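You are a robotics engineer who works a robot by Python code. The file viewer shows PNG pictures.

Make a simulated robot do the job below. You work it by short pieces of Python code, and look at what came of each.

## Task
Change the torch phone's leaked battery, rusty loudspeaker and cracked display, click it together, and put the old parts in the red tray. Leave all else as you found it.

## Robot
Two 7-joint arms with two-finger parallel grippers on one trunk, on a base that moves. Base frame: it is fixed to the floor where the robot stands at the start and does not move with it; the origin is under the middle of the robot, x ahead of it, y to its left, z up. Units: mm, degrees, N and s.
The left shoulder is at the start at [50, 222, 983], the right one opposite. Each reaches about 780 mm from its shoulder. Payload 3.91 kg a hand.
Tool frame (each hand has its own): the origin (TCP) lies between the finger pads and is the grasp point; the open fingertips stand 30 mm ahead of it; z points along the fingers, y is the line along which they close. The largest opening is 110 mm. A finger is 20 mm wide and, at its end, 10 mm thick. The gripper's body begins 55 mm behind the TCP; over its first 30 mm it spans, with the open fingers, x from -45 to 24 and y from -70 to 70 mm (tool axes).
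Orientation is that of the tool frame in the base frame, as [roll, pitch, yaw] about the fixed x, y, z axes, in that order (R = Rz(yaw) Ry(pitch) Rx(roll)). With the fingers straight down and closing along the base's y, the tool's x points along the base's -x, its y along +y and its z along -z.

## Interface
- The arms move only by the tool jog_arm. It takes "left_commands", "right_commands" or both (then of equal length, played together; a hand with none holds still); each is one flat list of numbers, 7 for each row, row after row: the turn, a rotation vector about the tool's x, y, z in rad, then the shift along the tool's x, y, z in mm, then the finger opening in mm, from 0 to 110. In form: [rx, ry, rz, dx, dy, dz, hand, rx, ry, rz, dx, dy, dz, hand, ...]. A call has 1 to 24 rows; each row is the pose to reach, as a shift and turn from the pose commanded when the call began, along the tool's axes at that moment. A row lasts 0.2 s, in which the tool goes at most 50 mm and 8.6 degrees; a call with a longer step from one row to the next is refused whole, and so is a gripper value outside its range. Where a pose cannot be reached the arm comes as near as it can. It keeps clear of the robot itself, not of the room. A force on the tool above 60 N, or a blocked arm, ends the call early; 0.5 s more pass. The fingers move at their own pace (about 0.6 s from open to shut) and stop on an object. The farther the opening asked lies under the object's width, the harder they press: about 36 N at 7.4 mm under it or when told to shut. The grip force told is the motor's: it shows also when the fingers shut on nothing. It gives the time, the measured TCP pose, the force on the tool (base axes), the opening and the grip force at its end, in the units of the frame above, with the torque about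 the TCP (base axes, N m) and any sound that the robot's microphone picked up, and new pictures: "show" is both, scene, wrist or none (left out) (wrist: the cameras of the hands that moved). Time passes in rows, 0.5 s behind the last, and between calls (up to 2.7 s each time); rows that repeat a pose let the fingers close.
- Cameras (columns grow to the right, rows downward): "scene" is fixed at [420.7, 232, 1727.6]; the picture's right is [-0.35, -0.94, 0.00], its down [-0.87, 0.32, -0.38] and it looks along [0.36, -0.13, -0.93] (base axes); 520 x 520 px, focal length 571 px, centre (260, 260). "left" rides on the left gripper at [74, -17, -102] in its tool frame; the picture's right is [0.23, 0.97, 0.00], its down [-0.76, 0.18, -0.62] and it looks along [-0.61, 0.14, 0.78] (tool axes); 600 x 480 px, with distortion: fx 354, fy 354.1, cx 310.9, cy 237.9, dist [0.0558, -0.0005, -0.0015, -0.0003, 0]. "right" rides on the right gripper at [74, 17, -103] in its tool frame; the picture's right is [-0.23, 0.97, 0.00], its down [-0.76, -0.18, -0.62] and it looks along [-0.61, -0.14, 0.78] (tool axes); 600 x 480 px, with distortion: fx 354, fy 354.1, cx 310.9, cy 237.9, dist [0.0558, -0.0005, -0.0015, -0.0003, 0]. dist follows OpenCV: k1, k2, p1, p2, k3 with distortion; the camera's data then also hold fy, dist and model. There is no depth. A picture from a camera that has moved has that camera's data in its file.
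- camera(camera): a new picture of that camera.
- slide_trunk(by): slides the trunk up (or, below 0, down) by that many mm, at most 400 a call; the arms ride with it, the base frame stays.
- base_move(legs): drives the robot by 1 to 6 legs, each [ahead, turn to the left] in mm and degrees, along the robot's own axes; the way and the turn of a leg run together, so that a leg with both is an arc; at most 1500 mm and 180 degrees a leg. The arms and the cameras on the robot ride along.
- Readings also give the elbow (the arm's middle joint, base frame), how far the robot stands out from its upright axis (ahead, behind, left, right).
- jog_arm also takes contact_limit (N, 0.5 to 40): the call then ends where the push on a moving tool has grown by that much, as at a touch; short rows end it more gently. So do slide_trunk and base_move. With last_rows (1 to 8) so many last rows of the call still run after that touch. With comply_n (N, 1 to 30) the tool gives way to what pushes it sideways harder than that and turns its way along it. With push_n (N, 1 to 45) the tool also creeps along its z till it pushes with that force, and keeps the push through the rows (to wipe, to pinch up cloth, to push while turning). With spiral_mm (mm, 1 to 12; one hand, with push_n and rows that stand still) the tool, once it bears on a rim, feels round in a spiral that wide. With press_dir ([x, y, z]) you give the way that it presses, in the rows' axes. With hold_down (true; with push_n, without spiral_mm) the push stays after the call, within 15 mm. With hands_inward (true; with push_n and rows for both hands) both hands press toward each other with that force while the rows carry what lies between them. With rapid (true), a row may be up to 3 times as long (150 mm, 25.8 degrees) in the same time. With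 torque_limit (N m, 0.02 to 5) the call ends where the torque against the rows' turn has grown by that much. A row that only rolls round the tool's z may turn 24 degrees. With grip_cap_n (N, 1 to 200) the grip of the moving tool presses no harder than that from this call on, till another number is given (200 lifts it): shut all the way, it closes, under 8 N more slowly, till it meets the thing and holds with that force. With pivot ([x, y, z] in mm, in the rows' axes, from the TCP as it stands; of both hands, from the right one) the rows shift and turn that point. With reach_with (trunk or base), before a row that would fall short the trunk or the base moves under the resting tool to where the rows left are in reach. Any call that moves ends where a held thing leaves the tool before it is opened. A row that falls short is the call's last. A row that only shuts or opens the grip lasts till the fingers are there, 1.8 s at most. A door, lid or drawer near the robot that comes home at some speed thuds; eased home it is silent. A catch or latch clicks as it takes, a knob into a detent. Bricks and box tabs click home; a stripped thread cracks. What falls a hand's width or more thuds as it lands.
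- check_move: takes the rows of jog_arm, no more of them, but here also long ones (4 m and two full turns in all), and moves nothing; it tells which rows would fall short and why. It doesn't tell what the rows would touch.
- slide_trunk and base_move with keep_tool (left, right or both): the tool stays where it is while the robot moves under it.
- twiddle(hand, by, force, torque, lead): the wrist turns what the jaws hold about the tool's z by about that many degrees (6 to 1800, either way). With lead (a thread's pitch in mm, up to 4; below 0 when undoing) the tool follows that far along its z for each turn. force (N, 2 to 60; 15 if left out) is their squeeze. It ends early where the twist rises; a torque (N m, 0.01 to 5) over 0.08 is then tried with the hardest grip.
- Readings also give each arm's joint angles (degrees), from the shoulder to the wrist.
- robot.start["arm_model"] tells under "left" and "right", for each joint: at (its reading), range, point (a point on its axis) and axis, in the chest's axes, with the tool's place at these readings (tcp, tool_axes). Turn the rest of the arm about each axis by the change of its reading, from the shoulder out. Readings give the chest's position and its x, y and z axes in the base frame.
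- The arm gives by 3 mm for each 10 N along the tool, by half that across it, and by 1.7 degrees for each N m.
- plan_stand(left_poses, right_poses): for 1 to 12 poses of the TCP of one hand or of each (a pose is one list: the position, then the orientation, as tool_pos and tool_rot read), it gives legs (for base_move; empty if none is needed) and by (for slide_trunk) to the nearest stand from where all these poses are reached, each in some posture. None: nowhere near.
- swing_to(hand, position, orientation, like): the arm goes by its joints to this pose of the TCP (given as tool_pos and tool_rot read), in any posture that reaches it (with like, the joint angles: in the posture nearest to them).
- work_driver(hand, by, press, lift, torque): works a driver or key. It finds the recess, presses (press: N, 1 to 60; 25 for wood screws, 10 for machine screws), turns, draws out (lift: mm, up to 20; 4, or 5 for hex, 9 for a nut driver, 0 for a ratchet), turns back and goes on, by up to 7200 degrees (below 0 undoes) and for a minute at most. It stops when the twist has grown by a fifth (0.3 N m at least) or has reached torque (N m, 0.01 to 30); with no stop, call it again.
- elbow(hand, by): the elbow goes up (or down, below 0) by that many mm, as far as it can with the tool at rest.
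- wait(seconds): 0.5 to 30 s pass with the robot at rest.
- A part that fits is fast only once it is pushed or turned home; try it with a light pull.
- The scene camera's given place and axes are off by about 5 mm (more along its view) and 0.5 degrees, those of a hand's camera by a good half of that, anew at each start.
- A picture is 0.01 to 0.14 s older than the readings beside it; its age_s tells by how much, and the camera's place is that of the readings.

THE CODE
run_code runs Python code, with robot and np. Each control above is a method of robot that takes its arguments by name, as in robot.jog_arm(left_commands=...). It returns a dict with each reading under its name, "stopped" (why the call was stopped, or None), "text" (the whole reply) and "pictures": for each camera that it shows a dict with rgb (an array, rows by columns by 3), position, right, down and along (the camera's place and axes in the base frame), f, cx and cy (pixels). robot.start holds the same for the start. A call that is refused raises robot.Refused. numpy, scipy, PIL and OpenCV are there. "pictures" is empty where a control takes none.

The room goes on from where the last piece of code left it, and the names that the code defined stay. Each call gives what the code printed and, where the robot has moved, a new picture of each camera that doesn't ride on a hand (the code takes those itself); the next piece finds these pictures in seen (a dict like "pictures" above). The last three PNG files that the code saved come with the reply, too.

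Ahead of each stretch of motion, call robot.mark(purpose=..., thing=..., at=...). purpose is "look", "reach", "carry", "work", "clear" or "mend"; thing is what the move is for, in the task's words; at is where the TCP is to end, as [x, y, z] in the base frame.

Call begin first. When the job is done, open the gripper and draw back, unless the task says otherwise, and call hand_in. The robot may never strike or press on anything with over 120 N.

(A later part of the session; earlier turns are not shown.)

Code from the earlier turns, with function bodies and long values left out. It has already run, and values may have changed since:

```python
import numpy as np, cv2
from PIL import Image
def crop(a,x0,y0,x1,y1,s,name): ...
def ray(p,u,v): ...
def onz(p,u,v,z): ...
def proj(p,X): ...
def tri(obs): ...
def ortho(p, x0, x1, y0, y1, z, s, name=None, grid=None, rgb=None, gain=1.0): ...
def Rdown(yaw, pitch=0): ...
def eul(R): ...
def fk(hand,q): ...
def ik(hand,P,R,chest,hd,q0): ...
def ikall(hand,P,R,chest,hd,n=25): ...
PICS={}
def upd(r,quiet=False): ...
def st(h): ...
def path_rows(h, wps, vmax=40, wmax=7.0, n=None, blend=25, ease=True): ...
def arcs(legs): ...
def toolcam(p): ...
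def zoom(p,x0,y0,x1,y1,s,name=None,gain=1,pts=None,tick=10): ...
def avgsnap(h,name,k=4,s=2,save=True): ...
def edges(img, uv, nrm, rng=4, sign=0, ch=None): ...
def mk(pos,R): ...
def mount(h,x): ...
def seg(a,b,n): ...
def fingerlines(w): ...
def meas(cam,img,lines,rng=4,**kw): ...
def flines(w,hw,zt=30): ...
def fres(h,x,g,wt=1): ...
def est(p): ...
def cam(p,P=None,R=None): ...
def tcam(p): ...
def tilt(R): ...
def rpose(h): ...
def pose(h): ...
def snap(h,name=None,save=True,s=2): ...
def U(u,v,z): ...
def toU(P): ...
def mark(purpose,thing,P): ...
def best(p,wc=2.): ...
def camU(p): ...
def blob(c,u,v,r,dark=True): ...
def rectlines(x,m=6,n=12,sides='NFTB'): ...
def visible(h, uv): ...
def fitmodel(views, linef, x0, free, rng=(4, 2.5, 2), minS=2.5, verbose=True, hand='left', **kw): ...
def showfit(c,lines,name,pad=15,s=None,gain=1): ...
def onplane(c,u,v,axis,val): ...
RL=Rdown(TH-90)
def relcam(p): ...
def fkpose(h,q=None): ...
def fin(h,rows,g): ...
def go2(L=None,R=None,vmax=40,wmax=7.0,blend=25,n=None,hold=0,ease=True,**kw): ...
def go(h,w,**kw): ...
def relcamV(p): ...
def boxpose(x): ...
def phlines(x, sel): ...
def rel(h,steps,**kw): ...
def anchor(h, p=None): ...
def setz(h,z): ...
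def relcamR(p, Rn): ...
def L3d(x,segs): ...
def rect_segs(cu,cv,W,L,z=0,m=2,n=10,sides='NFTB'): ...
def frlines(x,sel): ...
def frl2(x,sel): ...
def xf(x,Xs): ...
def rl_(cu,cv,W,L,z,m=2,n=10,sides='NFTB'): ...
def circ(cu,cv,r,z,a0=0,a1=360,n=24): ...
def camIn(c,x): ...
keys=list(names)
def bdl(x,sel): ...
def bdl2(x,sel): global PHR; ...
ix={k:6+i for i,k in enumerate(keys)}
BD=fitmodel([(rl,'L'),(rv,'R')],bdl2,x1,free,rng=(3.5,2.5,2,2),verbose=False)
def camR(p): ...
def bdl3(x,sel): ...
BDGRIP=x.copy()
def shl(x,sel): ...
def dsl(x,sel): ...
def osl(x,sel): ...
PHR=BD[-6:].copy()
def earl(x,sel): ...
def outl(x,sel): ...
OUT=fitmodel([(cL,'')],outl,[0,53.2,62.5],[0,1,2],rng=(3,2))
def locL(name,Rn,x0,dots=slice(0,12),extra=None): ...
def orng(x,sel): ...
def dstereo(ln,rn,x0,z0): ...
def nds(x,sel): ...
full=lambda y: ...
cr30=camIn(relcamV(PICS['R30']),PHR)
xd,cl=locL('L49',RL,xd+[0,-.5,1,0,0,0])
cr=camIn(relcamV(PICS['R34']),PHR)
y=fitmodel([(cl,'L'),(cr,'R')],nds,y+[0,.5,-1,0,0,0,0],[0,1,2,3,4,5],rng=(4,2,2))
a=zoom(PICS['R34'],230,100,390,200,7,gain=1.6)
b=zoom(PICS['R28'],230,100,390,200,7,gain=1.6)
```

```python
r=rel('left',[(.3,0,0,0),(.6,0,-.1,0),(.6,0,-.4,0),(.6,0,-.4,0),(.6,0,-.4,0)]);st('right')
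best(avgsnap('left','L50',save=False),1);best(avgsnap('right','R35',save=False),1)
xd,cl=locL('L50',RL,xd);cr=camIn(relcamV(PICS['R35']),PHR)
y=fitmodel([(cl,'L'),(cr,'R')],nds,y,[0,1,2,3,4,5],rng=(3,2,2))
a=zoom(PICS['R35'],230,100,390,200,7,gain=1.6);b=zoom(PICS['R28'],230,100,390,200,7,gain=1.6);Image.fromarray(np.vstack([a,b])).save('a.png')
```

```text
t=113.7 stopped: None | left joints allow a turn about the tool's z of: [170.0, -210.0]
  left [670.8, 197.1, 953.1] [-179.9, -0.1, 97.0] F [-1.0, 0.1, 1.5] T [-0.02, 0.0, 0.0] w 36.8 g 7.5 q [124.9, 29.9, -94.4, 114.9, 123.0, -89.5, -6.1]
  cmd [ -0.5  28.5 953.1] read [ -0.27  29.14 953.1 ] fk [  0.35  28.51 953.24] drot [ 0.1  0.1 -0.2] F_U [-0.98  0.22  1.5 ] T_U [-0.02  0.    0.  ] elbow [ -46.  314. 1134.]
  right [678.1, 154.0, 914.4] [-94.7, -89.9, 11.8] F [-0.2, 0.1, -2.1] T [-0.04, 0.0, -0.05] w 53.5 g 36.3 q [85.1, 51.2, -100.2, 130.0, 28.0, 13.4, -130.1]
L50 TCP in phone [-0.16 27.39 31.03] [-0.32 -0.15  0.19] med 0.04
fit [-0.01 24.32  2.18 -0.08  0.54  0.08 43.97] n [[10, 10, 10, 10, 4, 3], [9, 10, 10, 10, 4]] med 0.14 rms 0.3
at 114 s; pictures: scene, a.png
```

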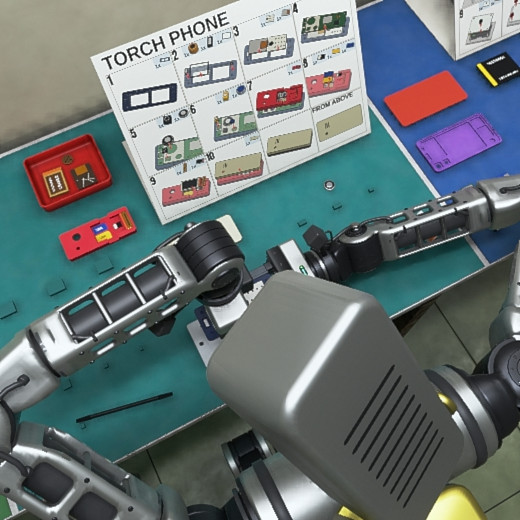

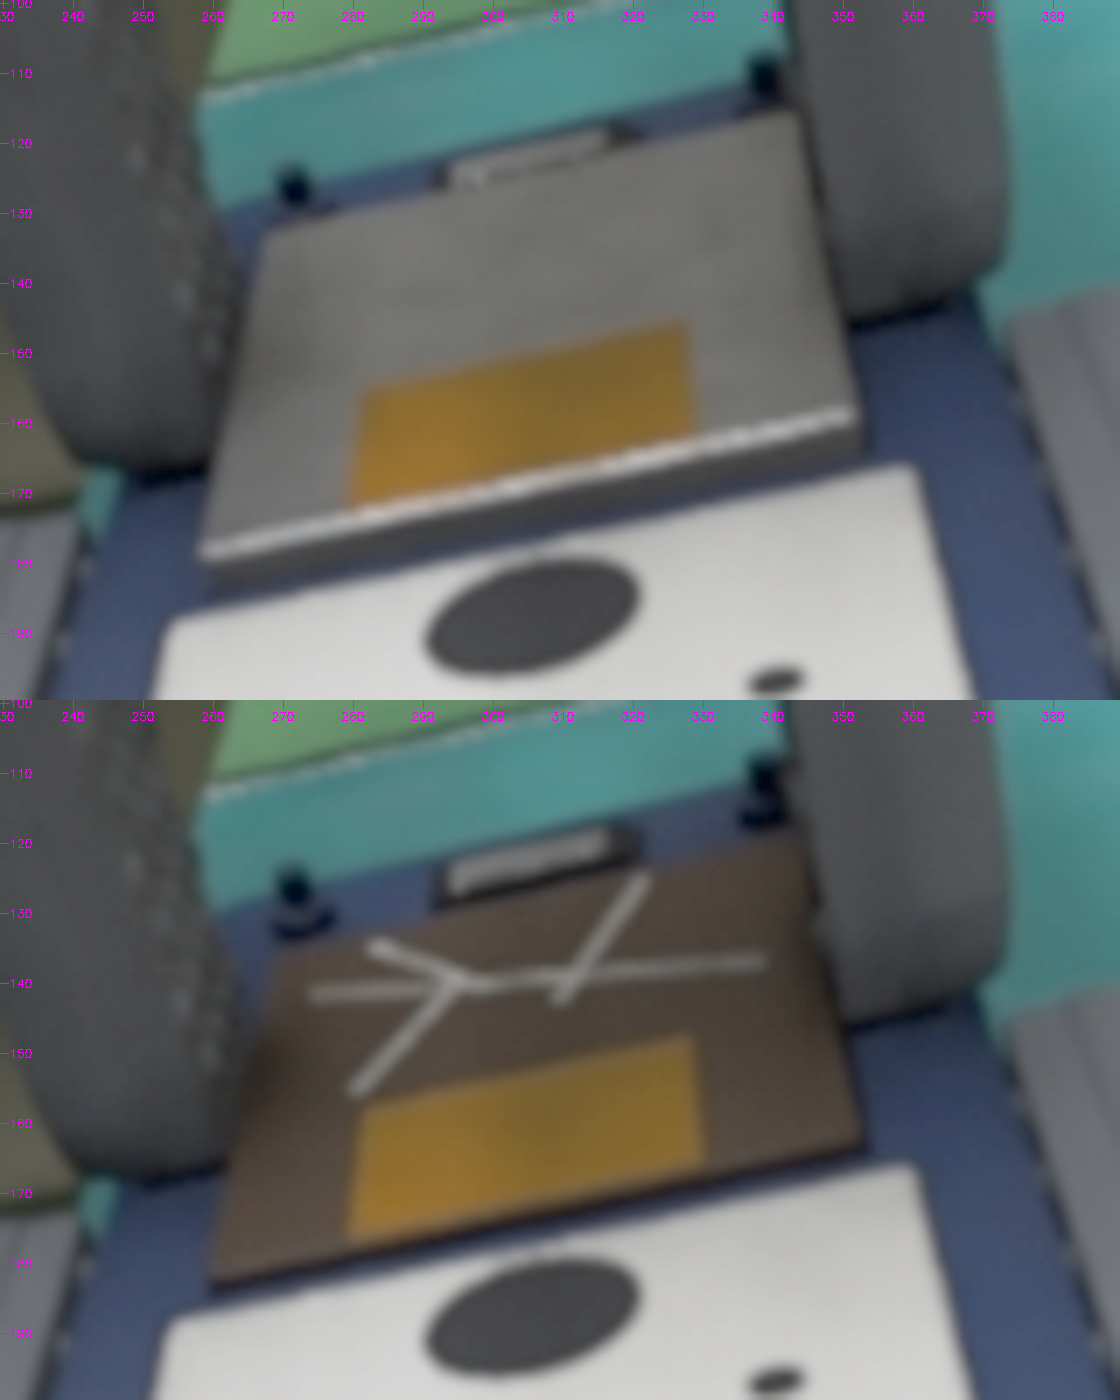

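```python
mark('clear','new display',U(-0.6,28.5,954))
r=rel('left',[(-.1,0,0.3,42)]);st('right')
best(avgsnap('left','L51',save=False),1);best(avgsnap('right','R36',save=False),1)
xd,cl=locL('L51',RL,xd);cr=camIn(relcamV(PICS['R36']),PHR)
y=fitmodel([(cl,'L'),(cr,'R')],nds,y+[0,0,-.8,0,0,0,0],[0,1,2,3,4,5],rng=(3,2,2))
a=zoom(PICS['R36'],230,100,390,200,7,gain=1.6);b=zoom(PICS['R27'],230,100,390,200,7,gain=1.6);Image.fromarray(np.vstack([a,b])).save('a.png')
```

```text
t=114.3 stopped: None | left joints allow a turn about the tool's z of: [170.0, -210.0]
  left [670.5, 197.2, 953.0] [-179.9, 0.0, 96.9] F [0.4, -0.8, 0.2] T [0.0, -0.03, 0.0] w 41.7 g 0.0 q [125.0, 30.0, -94.3, 115.1, 123.1, -89.5, -6.0]
  cmd [ -0.6  28.5 953.4] read [ -0.56  29.27 953.  ] fk [ -0.79  28.78 953.74] drot [ 0.   0.1 -0.3] F_U [ 0.3  -0.84  0.2 ] T_U [-0.   -0.03  0.  ] elbow [ -45.  314. 1137.]
  right [677.6, 154.1, 914.9] [-46.5, -89.8, -36.2] F [0.0, 0.6, -1.5] T [-0.06, 0.01, 0.01] w 53.5 g 36.3 q [85.1, 51.2, -100.1, 130.0, 28.0, 13.5, -130.2]
L51 TCP in phone [-0.52 27.52 31.04] [-0.2  -0.15  0.26] med 0.05
fit [-0.12 24.39  0.93 -0.21  0.23  0.13 43.97] n [[10, 10, 10, 10, 4, 3], [10, 10, 10, 10, 4]] med 0.14 rms 0.28
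at 114 s; pictures: scene, a.png
```

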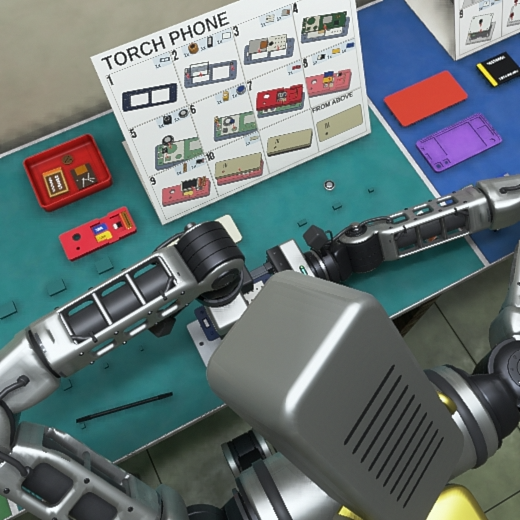

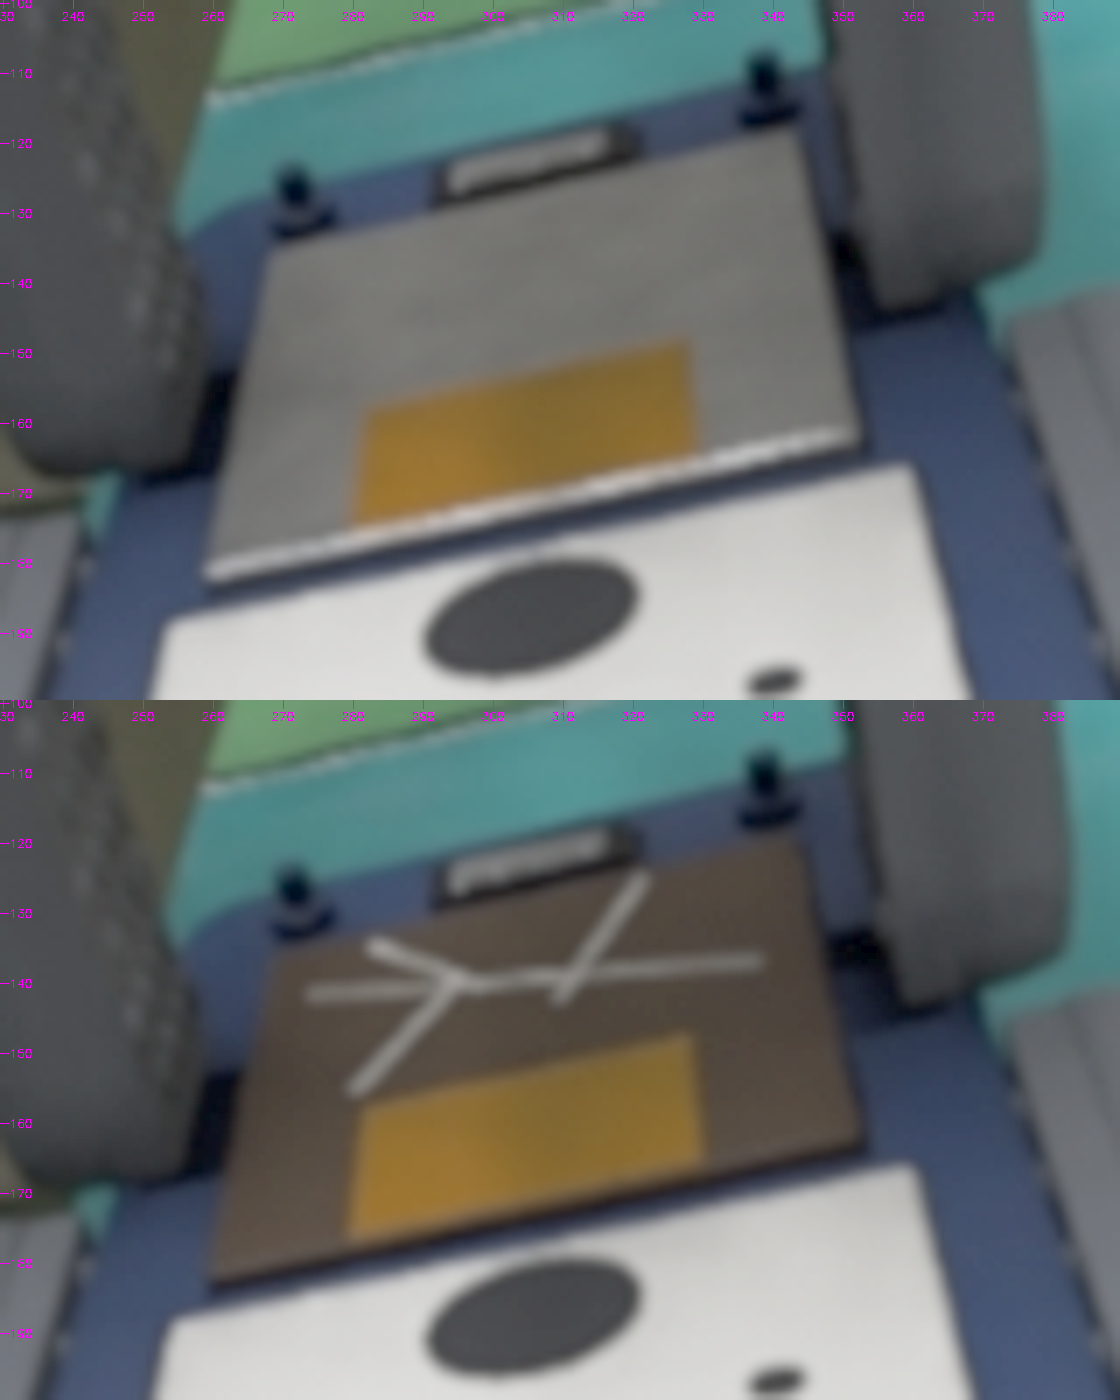

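```python
mark('reach','main board',U(114.5,261,858))
go('left',[(U(-0.6,28.5,980),RL,44),(U(55,140,975),RL,50),(U(110,254,910),RL,51),(U(114.5,261,885),RL,51),(U(114.5,261,858.2),RL,51)],vmax=36,blend=14,hold=4)
best(avgsnap('left','L52'),1);best(avgsnap('right','R37',save=False),1)
x37=fitmodel([(relcamR(PICS['L37'],RL),'')],bdl3,BDGRIP,[0,1,2,3,4,5],rng=(3,2))
x=fitmodel([(relcamR(PICS['L52'],RL),'')],bdl3,x37,[0,1,2],rng=(6,3));x=fitmodel([(relcamR(PICS['L52'],RL),'')],bdl3,x,[0,1,2,3,4,5],rng=(3,2))
```

```text
t=117.5 stopped: None | left joints allow a turn about the tool's z of: [120.0, -220.0]
  left [754.4, 445.8, 857.4] [180.0, -0.2, 97.5] F [0.1, -0.4, -0.6] T [0.02, -0.03, 0.01] w 52.8 g 0.0 q [110.7, 61.9, -104.1, 103.2, 100.1, -92.1, -49.2]
  cmd [114.5 261.  858.2] read [113.84 265.4  857.4 ] fk [114.13 264.72 857.37] drot [0.2 0.  0.3] F_U [ 0.05 -0.41 -0.6 ] T_U [ 0.02 -0.03  0.01] elbow [-117.  434. 1034.]
fit [ -0.11 -26.44 -30.66  -0.35   0.6   -0.21] n [[8, 8, 8, 8, 5, 5, 12, 3, 3, 13]] med 0.16 rms 0.54
fit [  0.81 -27.61 -29.37  -0.35   0.6   -0.21] n [[8, 8, 0, 0, 2, 4, 2, 3, 2, 8]] med 0.14 rms 1.33
fit [  0.4  -27.64 -27.37  -2.09   3.45  -0.8 ] n [[8, 8, 5, 8, 1, 4, 2, 3, 2, 13]] med 0.23 rms 0.69
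at 118 s; pictures: scene, L52.png
```

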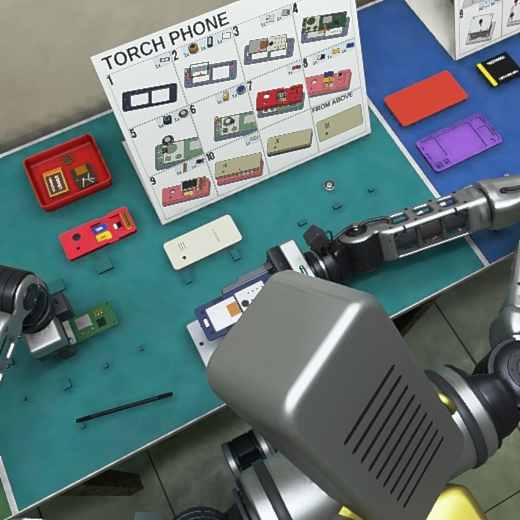

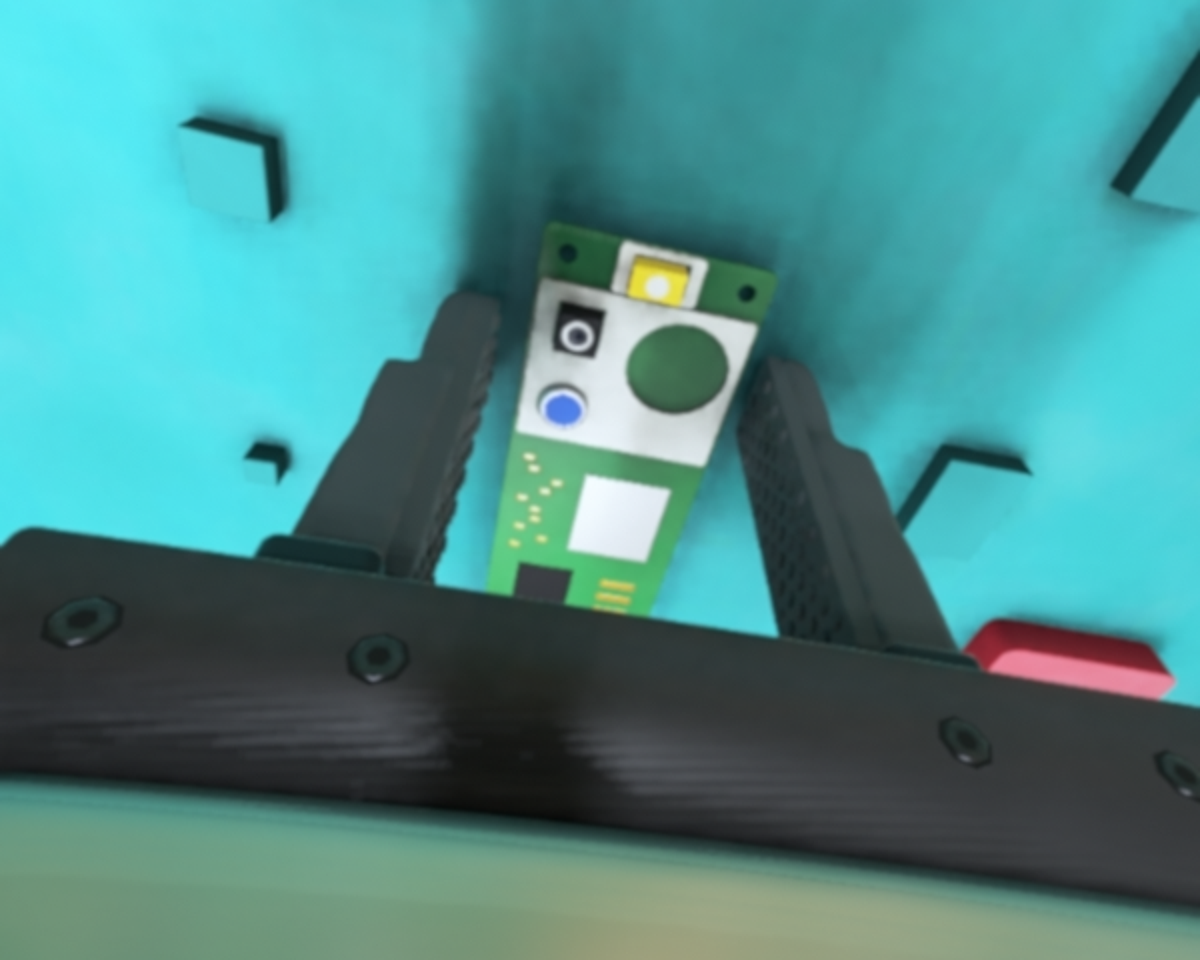

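```python
x=fitmodel([(relcamR(PICS['L52'],RL),'')],bdl3,x37+[1,-4.4,.5,0,0,0],[0,1,2],rng=(4,3));x=fitmodel([(relcamR(PICS['L52'],RL),'')],bdl3,x,[0,1,2,3,4,5],rng=(3,2))
r=rel('left',[(.3,-1,.6,52),(.5,-2,1,48),(.5,-2,1,48),(.5,-2,1,48),(.5,-2,1,0),(.5,-2,1,0)],grip_cap_n=18)
best(avgsnap('left','L53'),1)
x=fitmodel([(relcamR(PICS['L53'],RL),'')],bdl3,x37+[0,0,-.5,0,0,0],[0,1,2],rng=(6,3));x=fitmodel([(relcamR(PICS['L53'],RL),'')],bdl3,x,[0,1,2,3,4,5],rng=(3,2));BDG2=x.copy()
```

```text
fit [  0.87 -29.86 -29.54  -0.35   0.6   -0.21] n [[8, 8, 8, 8, 5, 5, 12, 3, 3, 15]] med 0.18 rms 0.69
fit [  0.87 -29.94 -29.62  -0.48   0.67  -0.35] n [[8, 8, 8, 8, 5, 5, 12, 3, 3, 14]] med 0.15 rms 0.54
t=119.0 stopped: None | left joints allow a turn about the tool's z of: [120.0, -220.0]
  left [755.4, 442.3, 858.4] [180.0, -0.2, 97.5] F [0.3, 0.8, 0.9] T [-0.02, -0.01, 0.02] w 43.0 g 15.4 q [110.7, 61.5, -104.0, 103.3, 100.3, -92.1, -48.6]
  cmd [115.  259.  859.2] read [114.39 261.8  858.4 ] fk [114.1  261.47 858.  ] drot [0.2 0.  0.3] F_U [0.4  0.76 0.9 ] T_U [-0.02 -0.01  0.02] elbow [-115.  435. 1033.]
fit [ -0.05 -26.73 -30.37  -0.35   0.6   -0.21] n [[8, 8, 8, 8, 5, 5, 12, 3, 3, 16]] med 0.28 rms 0.85
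fit [ -0.11 -26.66 -30.2   -0.43   2.01   0.01] n [[8, 8, 8, 8, 5, 5, 12, 3, 3, 14]] med 0.13 rms 0.26
at 119 s; pictures: scene, L53.png
```

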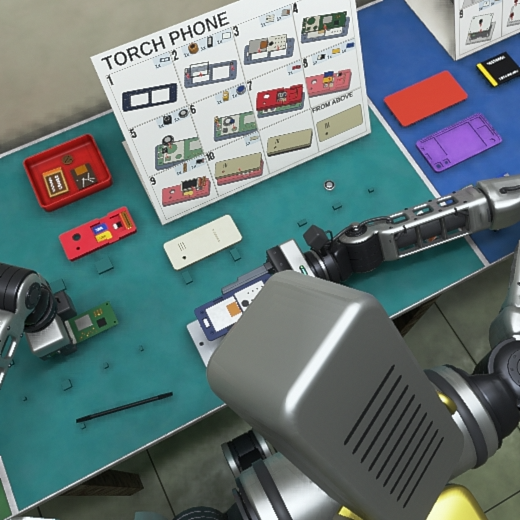

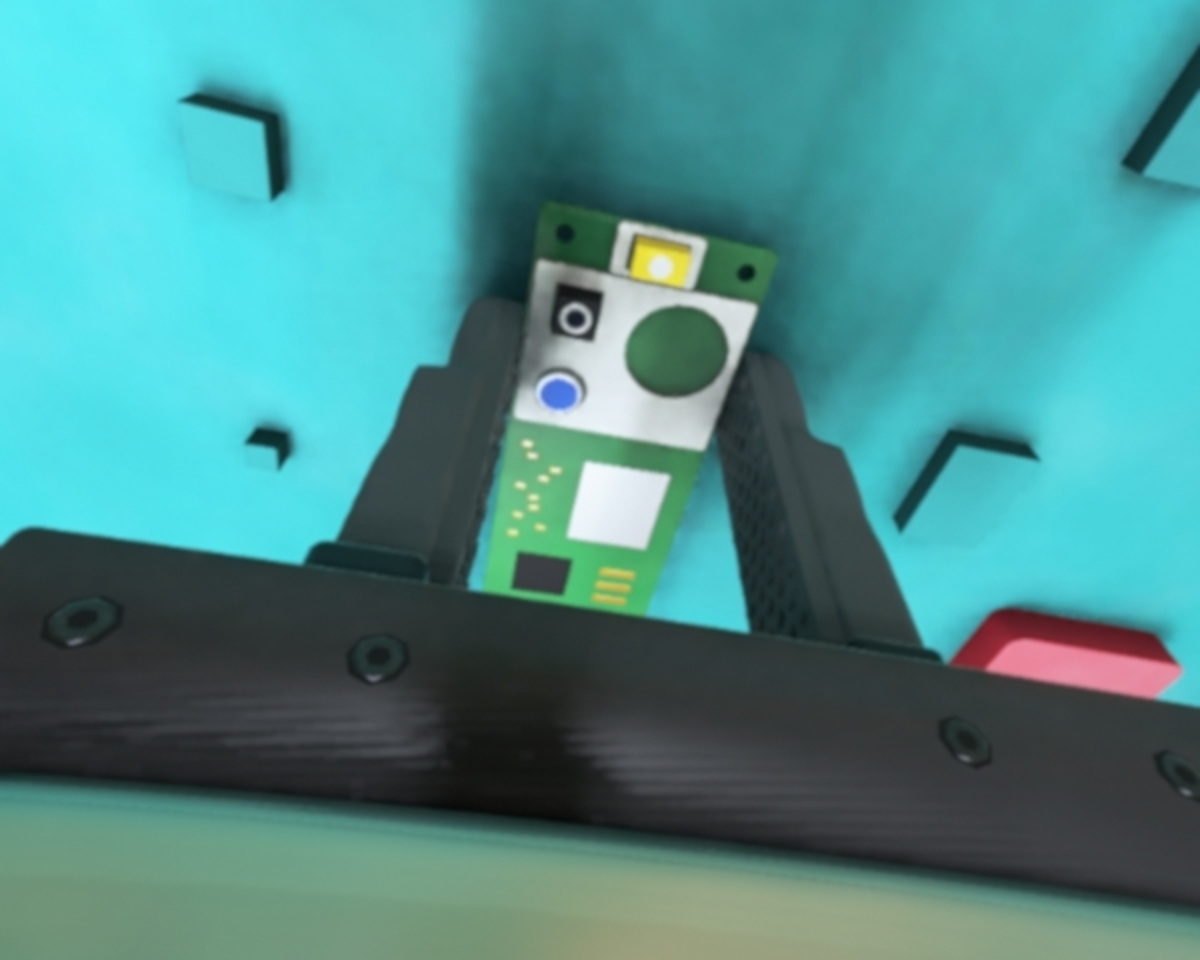

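```python
ims=[zoom(PICS[n],255,95,395,230,4.5) for n in('L32','L34','L37','L53')]
Image.fromarray(np.vstack([np.hstack(ims[:2]),np.hstack(ims[2:])])).save('a.png')
```

```text
at 119 s; pictures: a.png
```

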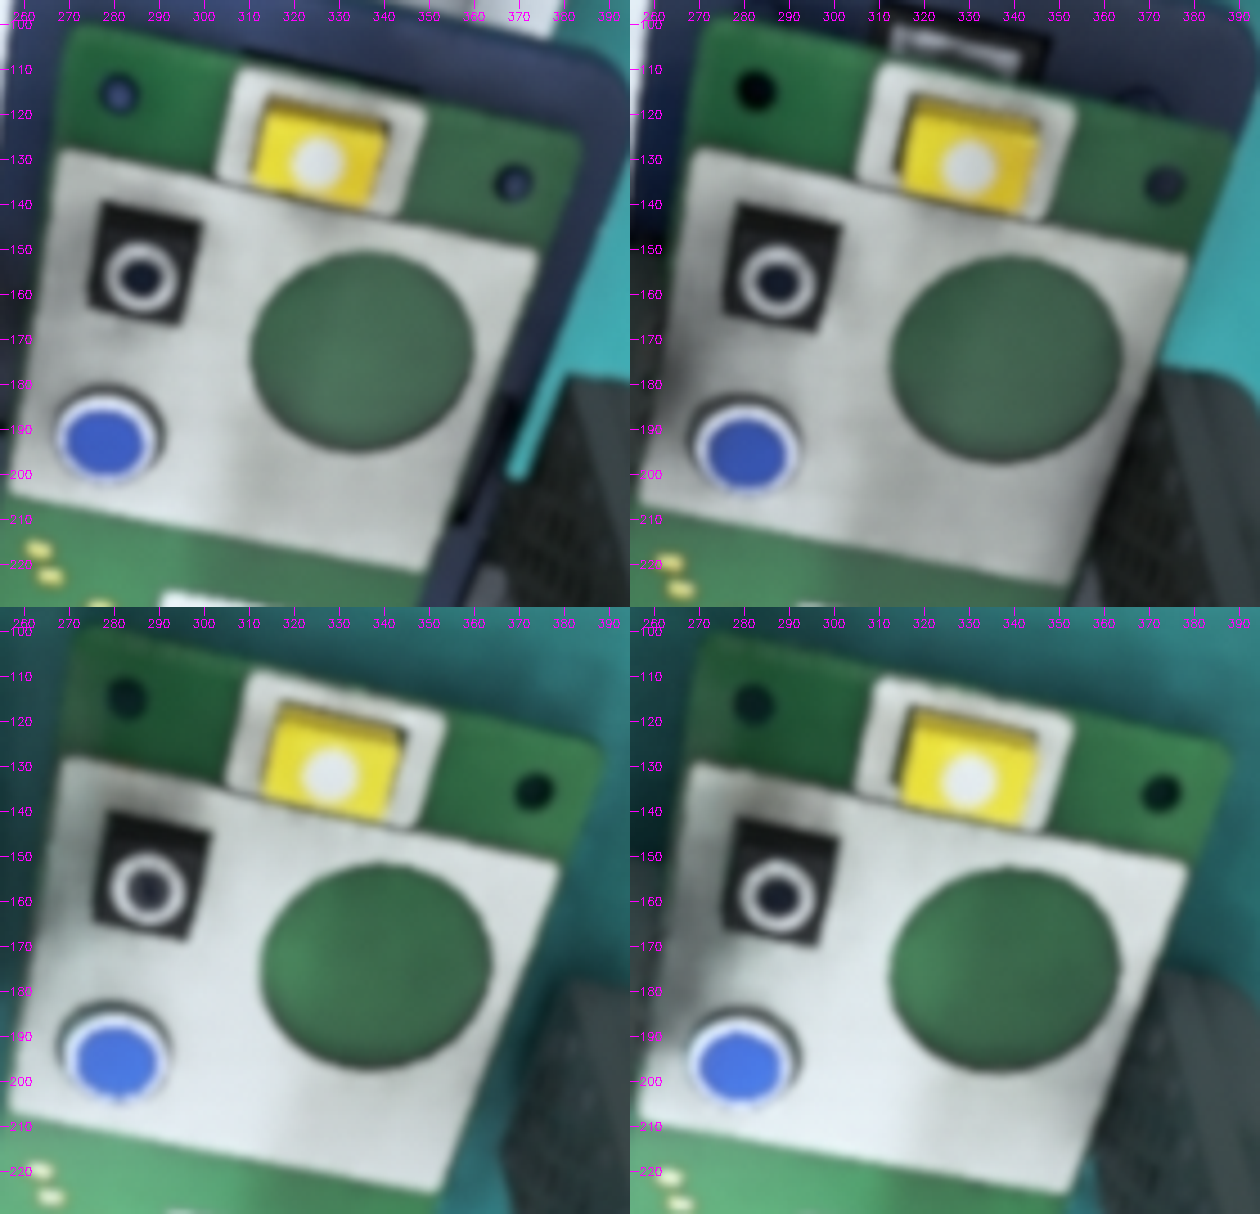

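```python
mark('carry','main board',U(0,27.5,954))
go('left',[(U(115,259,890),RL,0),(U(90,200,960),RL,0),(U(12,50,985),RL,0),(U(0,29,976),RL,0),(U(0,28,960.5),RL,0)],vmax=28,blend=14,hold=5)
best(avgsnap('left','L54'),1);best(avgsnap('right','R38'),1);
```

```text
t=123.1 stopped: None | left joints allow a turn about the tool's z of: [170.0, -210.0]
  left [671.7, 196.3, 960.0] [180.0, -0.2, 97.5] F [0.5, -0.6, -0.6] T [0.0, 0.02, 0.0] w 43.0 g 15.4 q [125.5, 29.4, -93.8, 114.2, 123.8, -90.4, -5.7]
  cmd [ -0.   28.  960.5] read [  0.52  28.23 960.  ] fk [ -1.08  27.11 959.75] drot [0.2 0.  0.3] F_U [ 0.42 -0.66 -0.6 ] T_U [0.   0.02 0.  ] elbow [ -47.  312. 1139.]
at 123 s; pictures: scene, L54.png, R38.png
```

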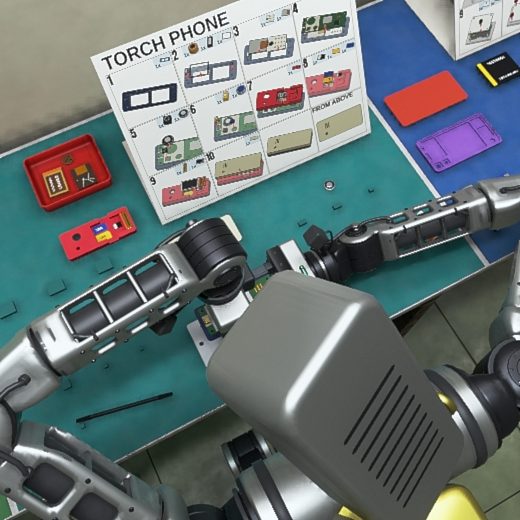

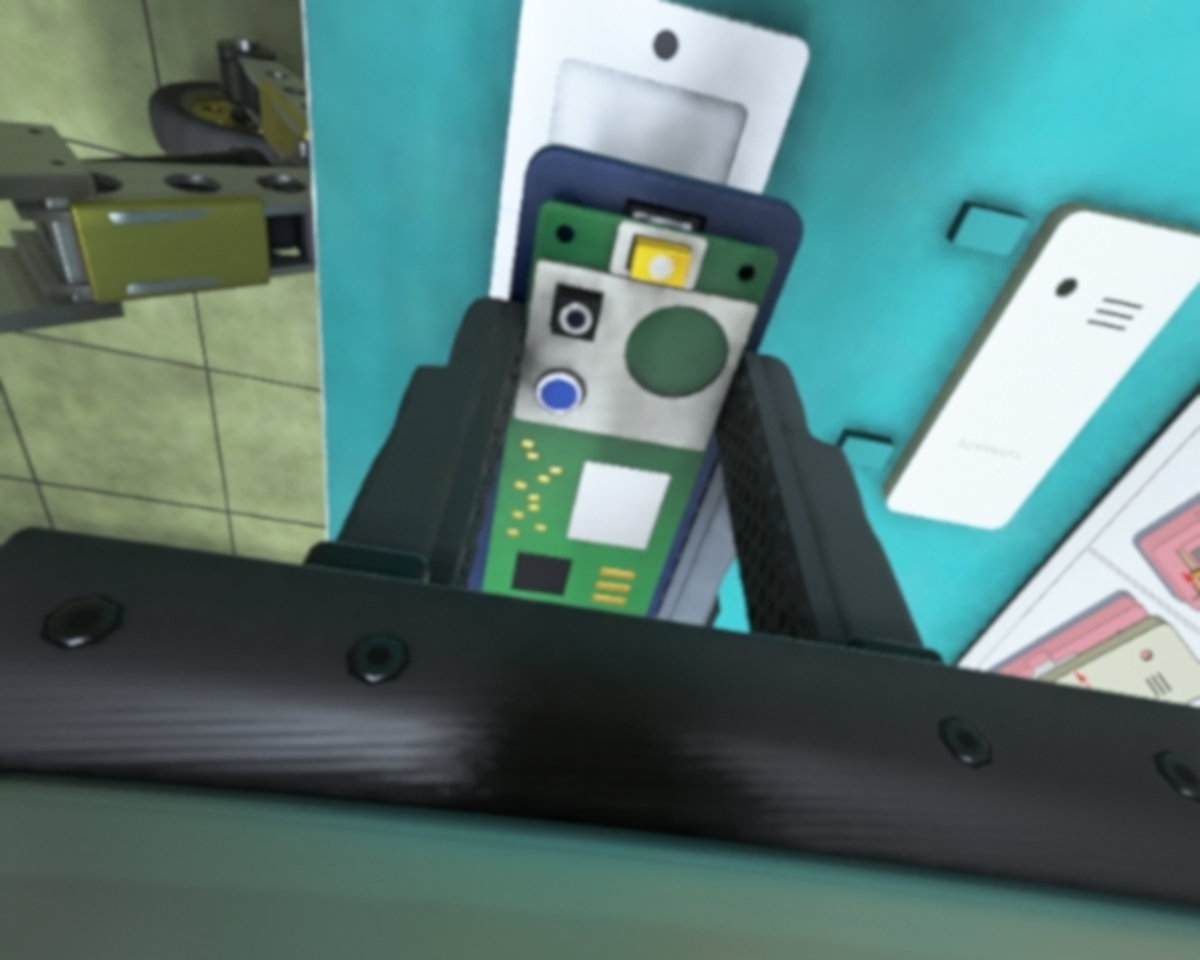

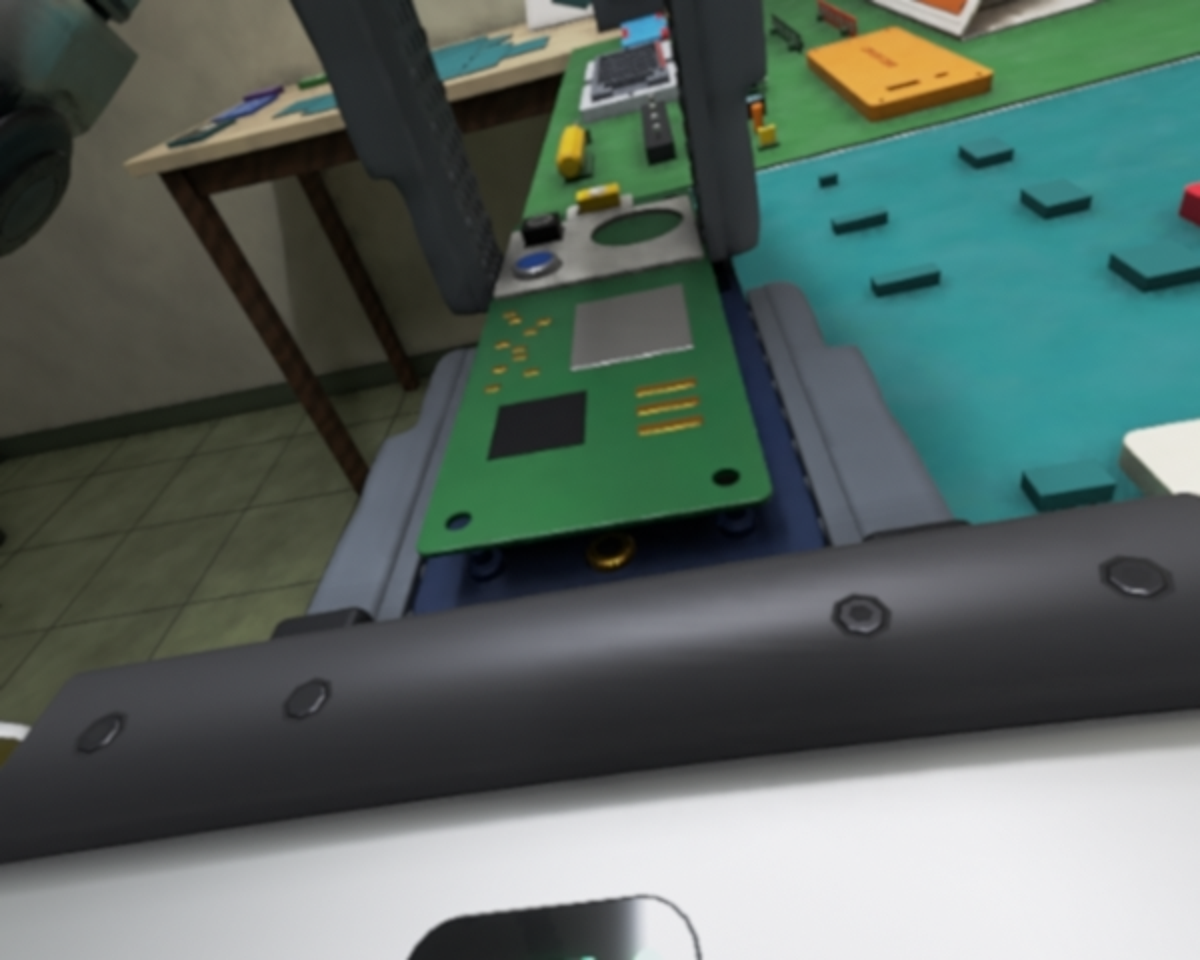

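```python
def bdm(x,sel):
    d={k:BD[ix[k]] for k in keys};L=[]
    W,v0,v1,z=d['bW']/2,-d['bL']/2,d['bL']/2,d['bz'];hW,h0,h1,hz=d['hW']/2,d['hv']-d['hL']/2,d['hv']+d['hL']/2,d['hz']
    if sel=='R':
        L+=rl_(d['cu'],d['cv'],d['cW'],d['cL'],z,1.5,8)+rl_(d['su'],d['sv'],d['sW'],d['sL'],d['sz'],2,8,'NFT')
        L+=[seg([-W,v0+4,z],[-W,0,z],14),seg([W,v0+4,z],[W,5,z],14),seg([-W+4,v0,z],[W-4,v0,z],10),seg([-hW+2,h0,hz],[hW-2,h0,hz],12),circ(8.0,34.8,10.05,hz,150,390,12)]
    else:
        L+=rl_(d['su'],d['sv'],d['sW'],d['sL'],d['sz'],2,8)+[seg([-W+3,v1,z],[-9,v1,z],5),seg([9,v1,z],[W-3,v1,z],5),seg([-hW+2,h0,hz],[hW-2,h0,hz],12),seg([-W,49,z],[-W,v1-2,z],3),seg([W,49,z],[W,v1-2,z],3),seg([-hW+2,h1,hz],[-9,h1,hz],5),seg([10,h1,hz],[hW-2,h1,hz],5),circ(8.0,34.8,10.05,hz,0,345,20)]
        if 'c' in sel: L+=rl_(d['cu'],d['cv'],d['cW'],d['cL'],z,1.5,8,'NFT')
    return xf(x[:6],L)
def outl2(x,sel): return xf(x[:6],[seg([OUT[0]+OUT[1]/2,49,-.9],[OUT[0]+OUT[1]/2,56,-.9],6),seg([OUT[0]-OUT[1]/2,46,-.9],[OUT[0]-OUT[1]/2,56,-.9],6),seg([-18,OUT[2],-4],[18,OUT[2],-4],12)])
def bstereo(ln,rn,y0,tcp0):
    cr=camIn(relcamV(PICS[rn]),PHR)
    y=fitmodel([(cr,'R')],bdm,y0,[0,1,2],rng=(7,4,2),verbose=False);y=fitmodel([(cr,'R')],bdm,y,[0,1,2,3,4,5],rng=(3,2),verbose=False)
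    c=relcamR(PICS[ln],RL)
    g=fitmodel([(c,'L')],bdm,[0,-26.6,-30.3,0,0,0] if tcp0 is None else tcp0,[0,1,2],rng=(5,3),verbose=False);g=fitmodel([(c,'Lc')],bdm,g,[0,1,2,3,4,5],rng=(2,2),verbose=False)
    # shell in the left frame: height and turn from the right camera's board pose, place from the outline
    Rg,tg=boxpose(g);Ry,ty=boxpose(y);Rs=Rg*Ry.inv();s0=np.r_[tg-Rs.apply(ty),Rs.as_euler('xyz',degrees=True)]
    s=fitmodel([(c,'')],outl2,s0,[0,1],rng=(3,2),verbose=False)
    print(ln,'board(R)',y,'in hand',g,'left says shift',s0[:2]-s[:2]);return y,g
bstereo('L32','R22',[0,0,0,0,0,0],[-.4,-28.3,-35.4,0,0,0]);bstereo('L33','R23',[0,0,0,0,0,0],None)
bstereo('L34','R24',[0,0,12,0,0,0],None)
yb,gb=bstereo('L54','R38',[-1,0,6,0,1,0],None)
cr=camIn(relcamV(PICS['R38']),PHR);showfit(cr,bdm(yb,'R'),'a.png',gain=1.4);
```

```text
L32 board(R) [-0.   -0.22  0.01  0.   -0.09 -0.16] in hand [ -0.41 -27.87 -34.75   0.71   0.29  -0.04] left says shift [0.28 0.47]
L33 board(R) [ 0.3  -0.3   0.02 -0.02 -0.15 -0.29] in hand [ -0.16 -25.72 -29.71   0.76   0.34  -0.29] left says shift [0.36 0.51]
L34 board(R) [ 0.3  -0.12 12.35 -0.09 -0.12 -0.28] in hand [ -0.13 -26.1  -30.2    0.41   0.18  -0.19] left says shift [-0.43  0.55]
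L54 board(R) [-0.73 -0.68  6.46  0.06  1.45 -0.1 ] in hand [ -0.11 -26.38 -29.81   0.35   1.61   0.05] left says shift [-0.14  0.4 ]
at 123 s; pictures: a.png
```

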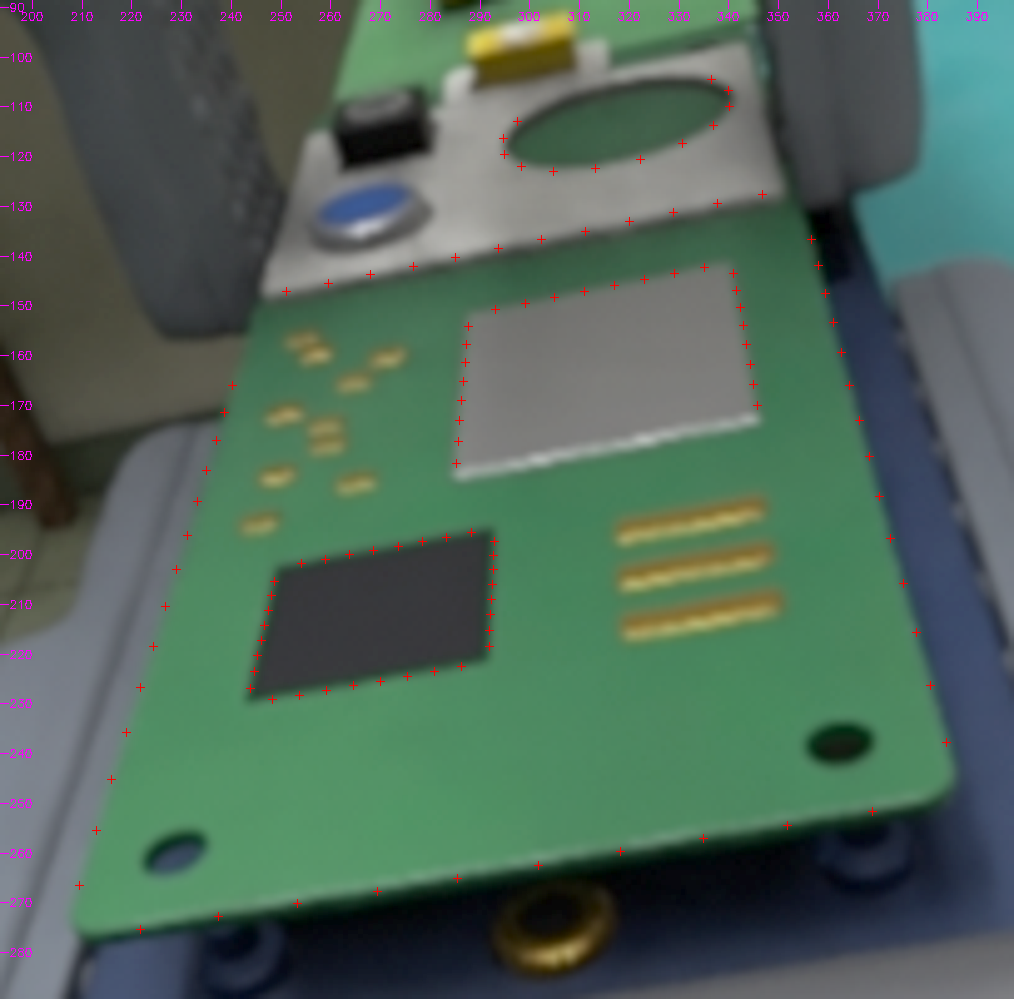

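```python
r=rel('left',[(.2,.3,-1.5,0,(0,-.5,0)),(.35,.55,-3,0,(0,-1,0)),(.35,.55,-3.4,0,(0,-1,0)),(.35,.55,-3.4,0,(0,-1,0)),(.35,.55,-3.4,0,(0,-1,0))])
best(avgsnap('left','L55',save=False),1);best(avgsnap('right','R39',save=False),1)
yb,gb=bstereo('L55','R39',[0,-.1,3,0,.5,-.1],gb)
```

```text
t=124.2 stopped: None | left joints allow a turn about the tool's z of: [170.0, -210.0]
  left [673.3, 197.5, 957.1] [179.3, 0.1, 97.4] F [-0.4, 0.4, -0.2] T [0.01, -0.01, 0.01] w 43.0 g 15.0 q [125.2, 29.9, -94.0, 114.8, 122.7, -89.8, -5.7]
  cmd [  0.35  28.55 957.1 ] read [  2.26  29.22 957.1 ] fk [  1.37  28.43 956.63] drot [-0.1  0.3  0.2] F_U [-0.35  0.45 -0.2 ] T_U [ 0.01 -0.01  0.01] elbow [ -48.  312. 1137.]
L55 board(R) [ 1.81  0.07  3.54 -0.3   0.79 -0.1 ] in hand [ -0.17 -25.52 -28.69   1.15   1.82  -0.09] left says shift [-0.59  0.89]
at 124 s; pictures: scene
```

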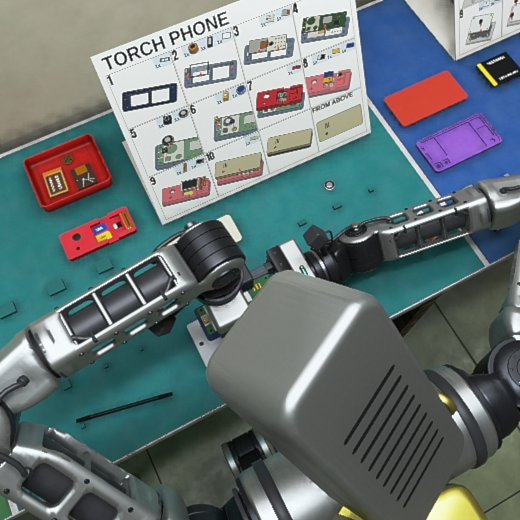

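```python
best(avgsnap('left','L56',save=False),1);best(avgsnap('right','R40',save=False),1)
yb,gb=bstereo('L56','R40',yb,gb)
```

```text
L56 board(R) [ 1.81  0.07  3.54 -0.3   0.78 -0.1 ] in hand [ -0.18 -25.52 -28.68   1.15   1.84  -0.09] left says shift [-0.59  0.89]
at 124 s; pictures: none, as the robot has not moved
```

```python
r=rel('left',[(-.7,0,-.2,0),(-1.2,-.1,-.4,0),(-1.2,-.1,-.4,0),(-1.2,-.1,-.4,0),(-1.2,-.1,-.4,0)])
best(avgsnap('left','L57',save=False),1);best(avgsnap('right','R41',save=False),1)
yb,gb=bstereo('L57','R41',yb+[-1.4,0,-.5,0,0,0],gb)
```

```text
t=125.3 stopped: None | left joints allow a turn about the tool's z of: [170.0, -210.0]
  left [671.3, 198.0, 956.5] [179.3, 0.1, 97.4] F [-0.1, 0.6, 0.2] T [-0.01, 0.0, 0.04] w 43.0 g 15.5 q [125.3, 30.1, -93.9, 115.2, 122.8, -89.7, -5.5]
  cmd [ -0.85  28.45 956.7 ] read [  0.33  29.97 956.5 ] fk [ -0.28  28.92 956.72] drot [-0.1  0.3  0.2] F_U [-0.02  0.61  0.2 ] T_U [-0.01  0.    0.04] elbow [ -46.  317. 1136.]
L57 board(R) [ 0.52  0.85  3.46 -0.32  0.85 -0.06] in hand [ -0.15 -25.84 -29.1    0.87   1.75  -0.05] left says shift [0.43 0.77]
at 125 s; pictures: scene
```

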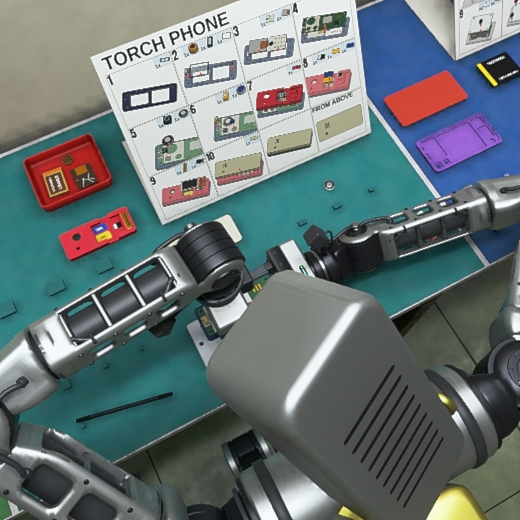

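```python
r=rel('left',[(-.3,-.6,-.3,0),(-.4,-.9,-.7,0),(-.4,-.9,-.9,0),(-.4,-.9,-.9,0)]);st('right')
best(avgsnap('left','L58',save=False),1);best(avgsnap('right','R42',save=False),1)
yb,gb=bstereo('L58','R42',yb+[-.4,-.9,-.9,0,0,0],gb)
```

```text
t=126.2 stopped: None | left joints allow a turn about the tool's z of: [180.0, -210.0]
  left [670.4, 195.7, 955.5] [179.3, 0.1, 97.4] F [0.3, 1.0, -0.2] T [0.01, -0.01, -0.02] w 43.0 g 15.7 q [125.2, 29.9, -93.9, 115.3, 122.7, -89.5, -5.2]
  cmd [ -1.25  27.55 955.8 ] read [ -0.85  27.8  955.5 ] fk [ -0.81  27.69 955.67] drot [-0.1  0.3  0.2] F_U [ 0.42  0.95 -0.2 ] T_U [ 0.01 -0.01 -0.02] elbow [ -45.  313. 1135.]
  right [677.2, 151.8, 915.0] [2.0, -89.9, -84.7] F [0.0, -0.3, -0.6] T [0.0, 0.0, -0.01] w 53.5 g 35.9 q [85.0, 51.2, -100.0, 130.0, 28.0, 13.5, -130.3]
L58 board(R) [-0.15 -0.49  2.27 -0.32  0.76 -0.11] in hand [ -0.14 -25.9  -29.18   0.8    1.77  -0.04] left says shift [0.35 0.72]
at 126 s; pictures: scene
```

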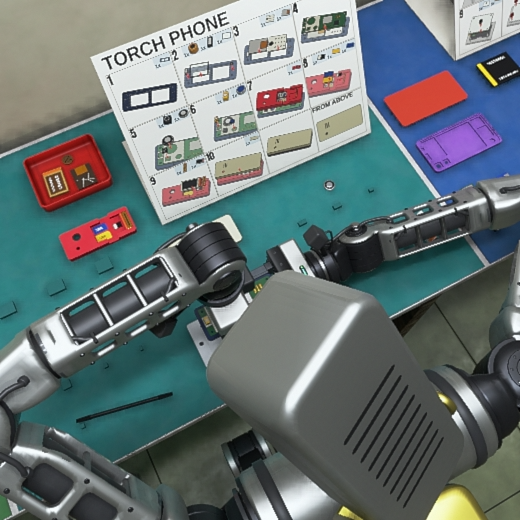

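```python
r=rel('left',[(.15,.3,-.5,0),(.2,.35,-1.2,0),(.2,.35,-1.9,0),(.2,.35,-2.4,0),(.2,.35,-2.4,0)]);st('right')
best(avgsnap('left','L59',save=False),1);best(avgsnap('right','R43'),1)
yb,gb=bstereo('L59','R43',[0,-.1,.3,-.2,.5,-.1],gb)
```

```text
t=127.3 stopped: None | left joints allow a turn about the tool's z of: [170.0, -210.0]
  left [672.3, 195.0, 953.5] [179.2, 0.1, 97.3] F [-0.6, -0.1, 0.3] T [0.02, 0.02, -0.02] w 43.0 g 15.5 q [124.9, 29.9, -94.0, 115.4, 122.4, -89.4, -5.3]
  cmd [ -1.05  27.9  953.4 ] read [  0.95  26.86 953.5 ] fk [ -0.26  27.83 953.55] drot [-0.1  0.2  0.1] F_U [-0.61 -0.02  0.3 ] T_U [ 0.02  0.02 -0.02] elbow [ -46.  314. 1134.]
  right [677.4, 151.6, 914.9] [3.6, -89.9, -86.2] F [0.3, -0.8, -1.4] T [-0.01, -0.01, 0.0] w 53.5 g 36.5 q [85.1, 51.2, -100.1, 130.0, 28.0, 13.6, -130.2]
L59 board(R) [ 0.11 -0.28  0.54 -0.25  0.91 -0.14] in hand [ -0.15 -25.91 -29.2    0.78   1.78  -0.04] left says shift [0.42 0.57]
at 127 s; pictures: scene, R43.png
```

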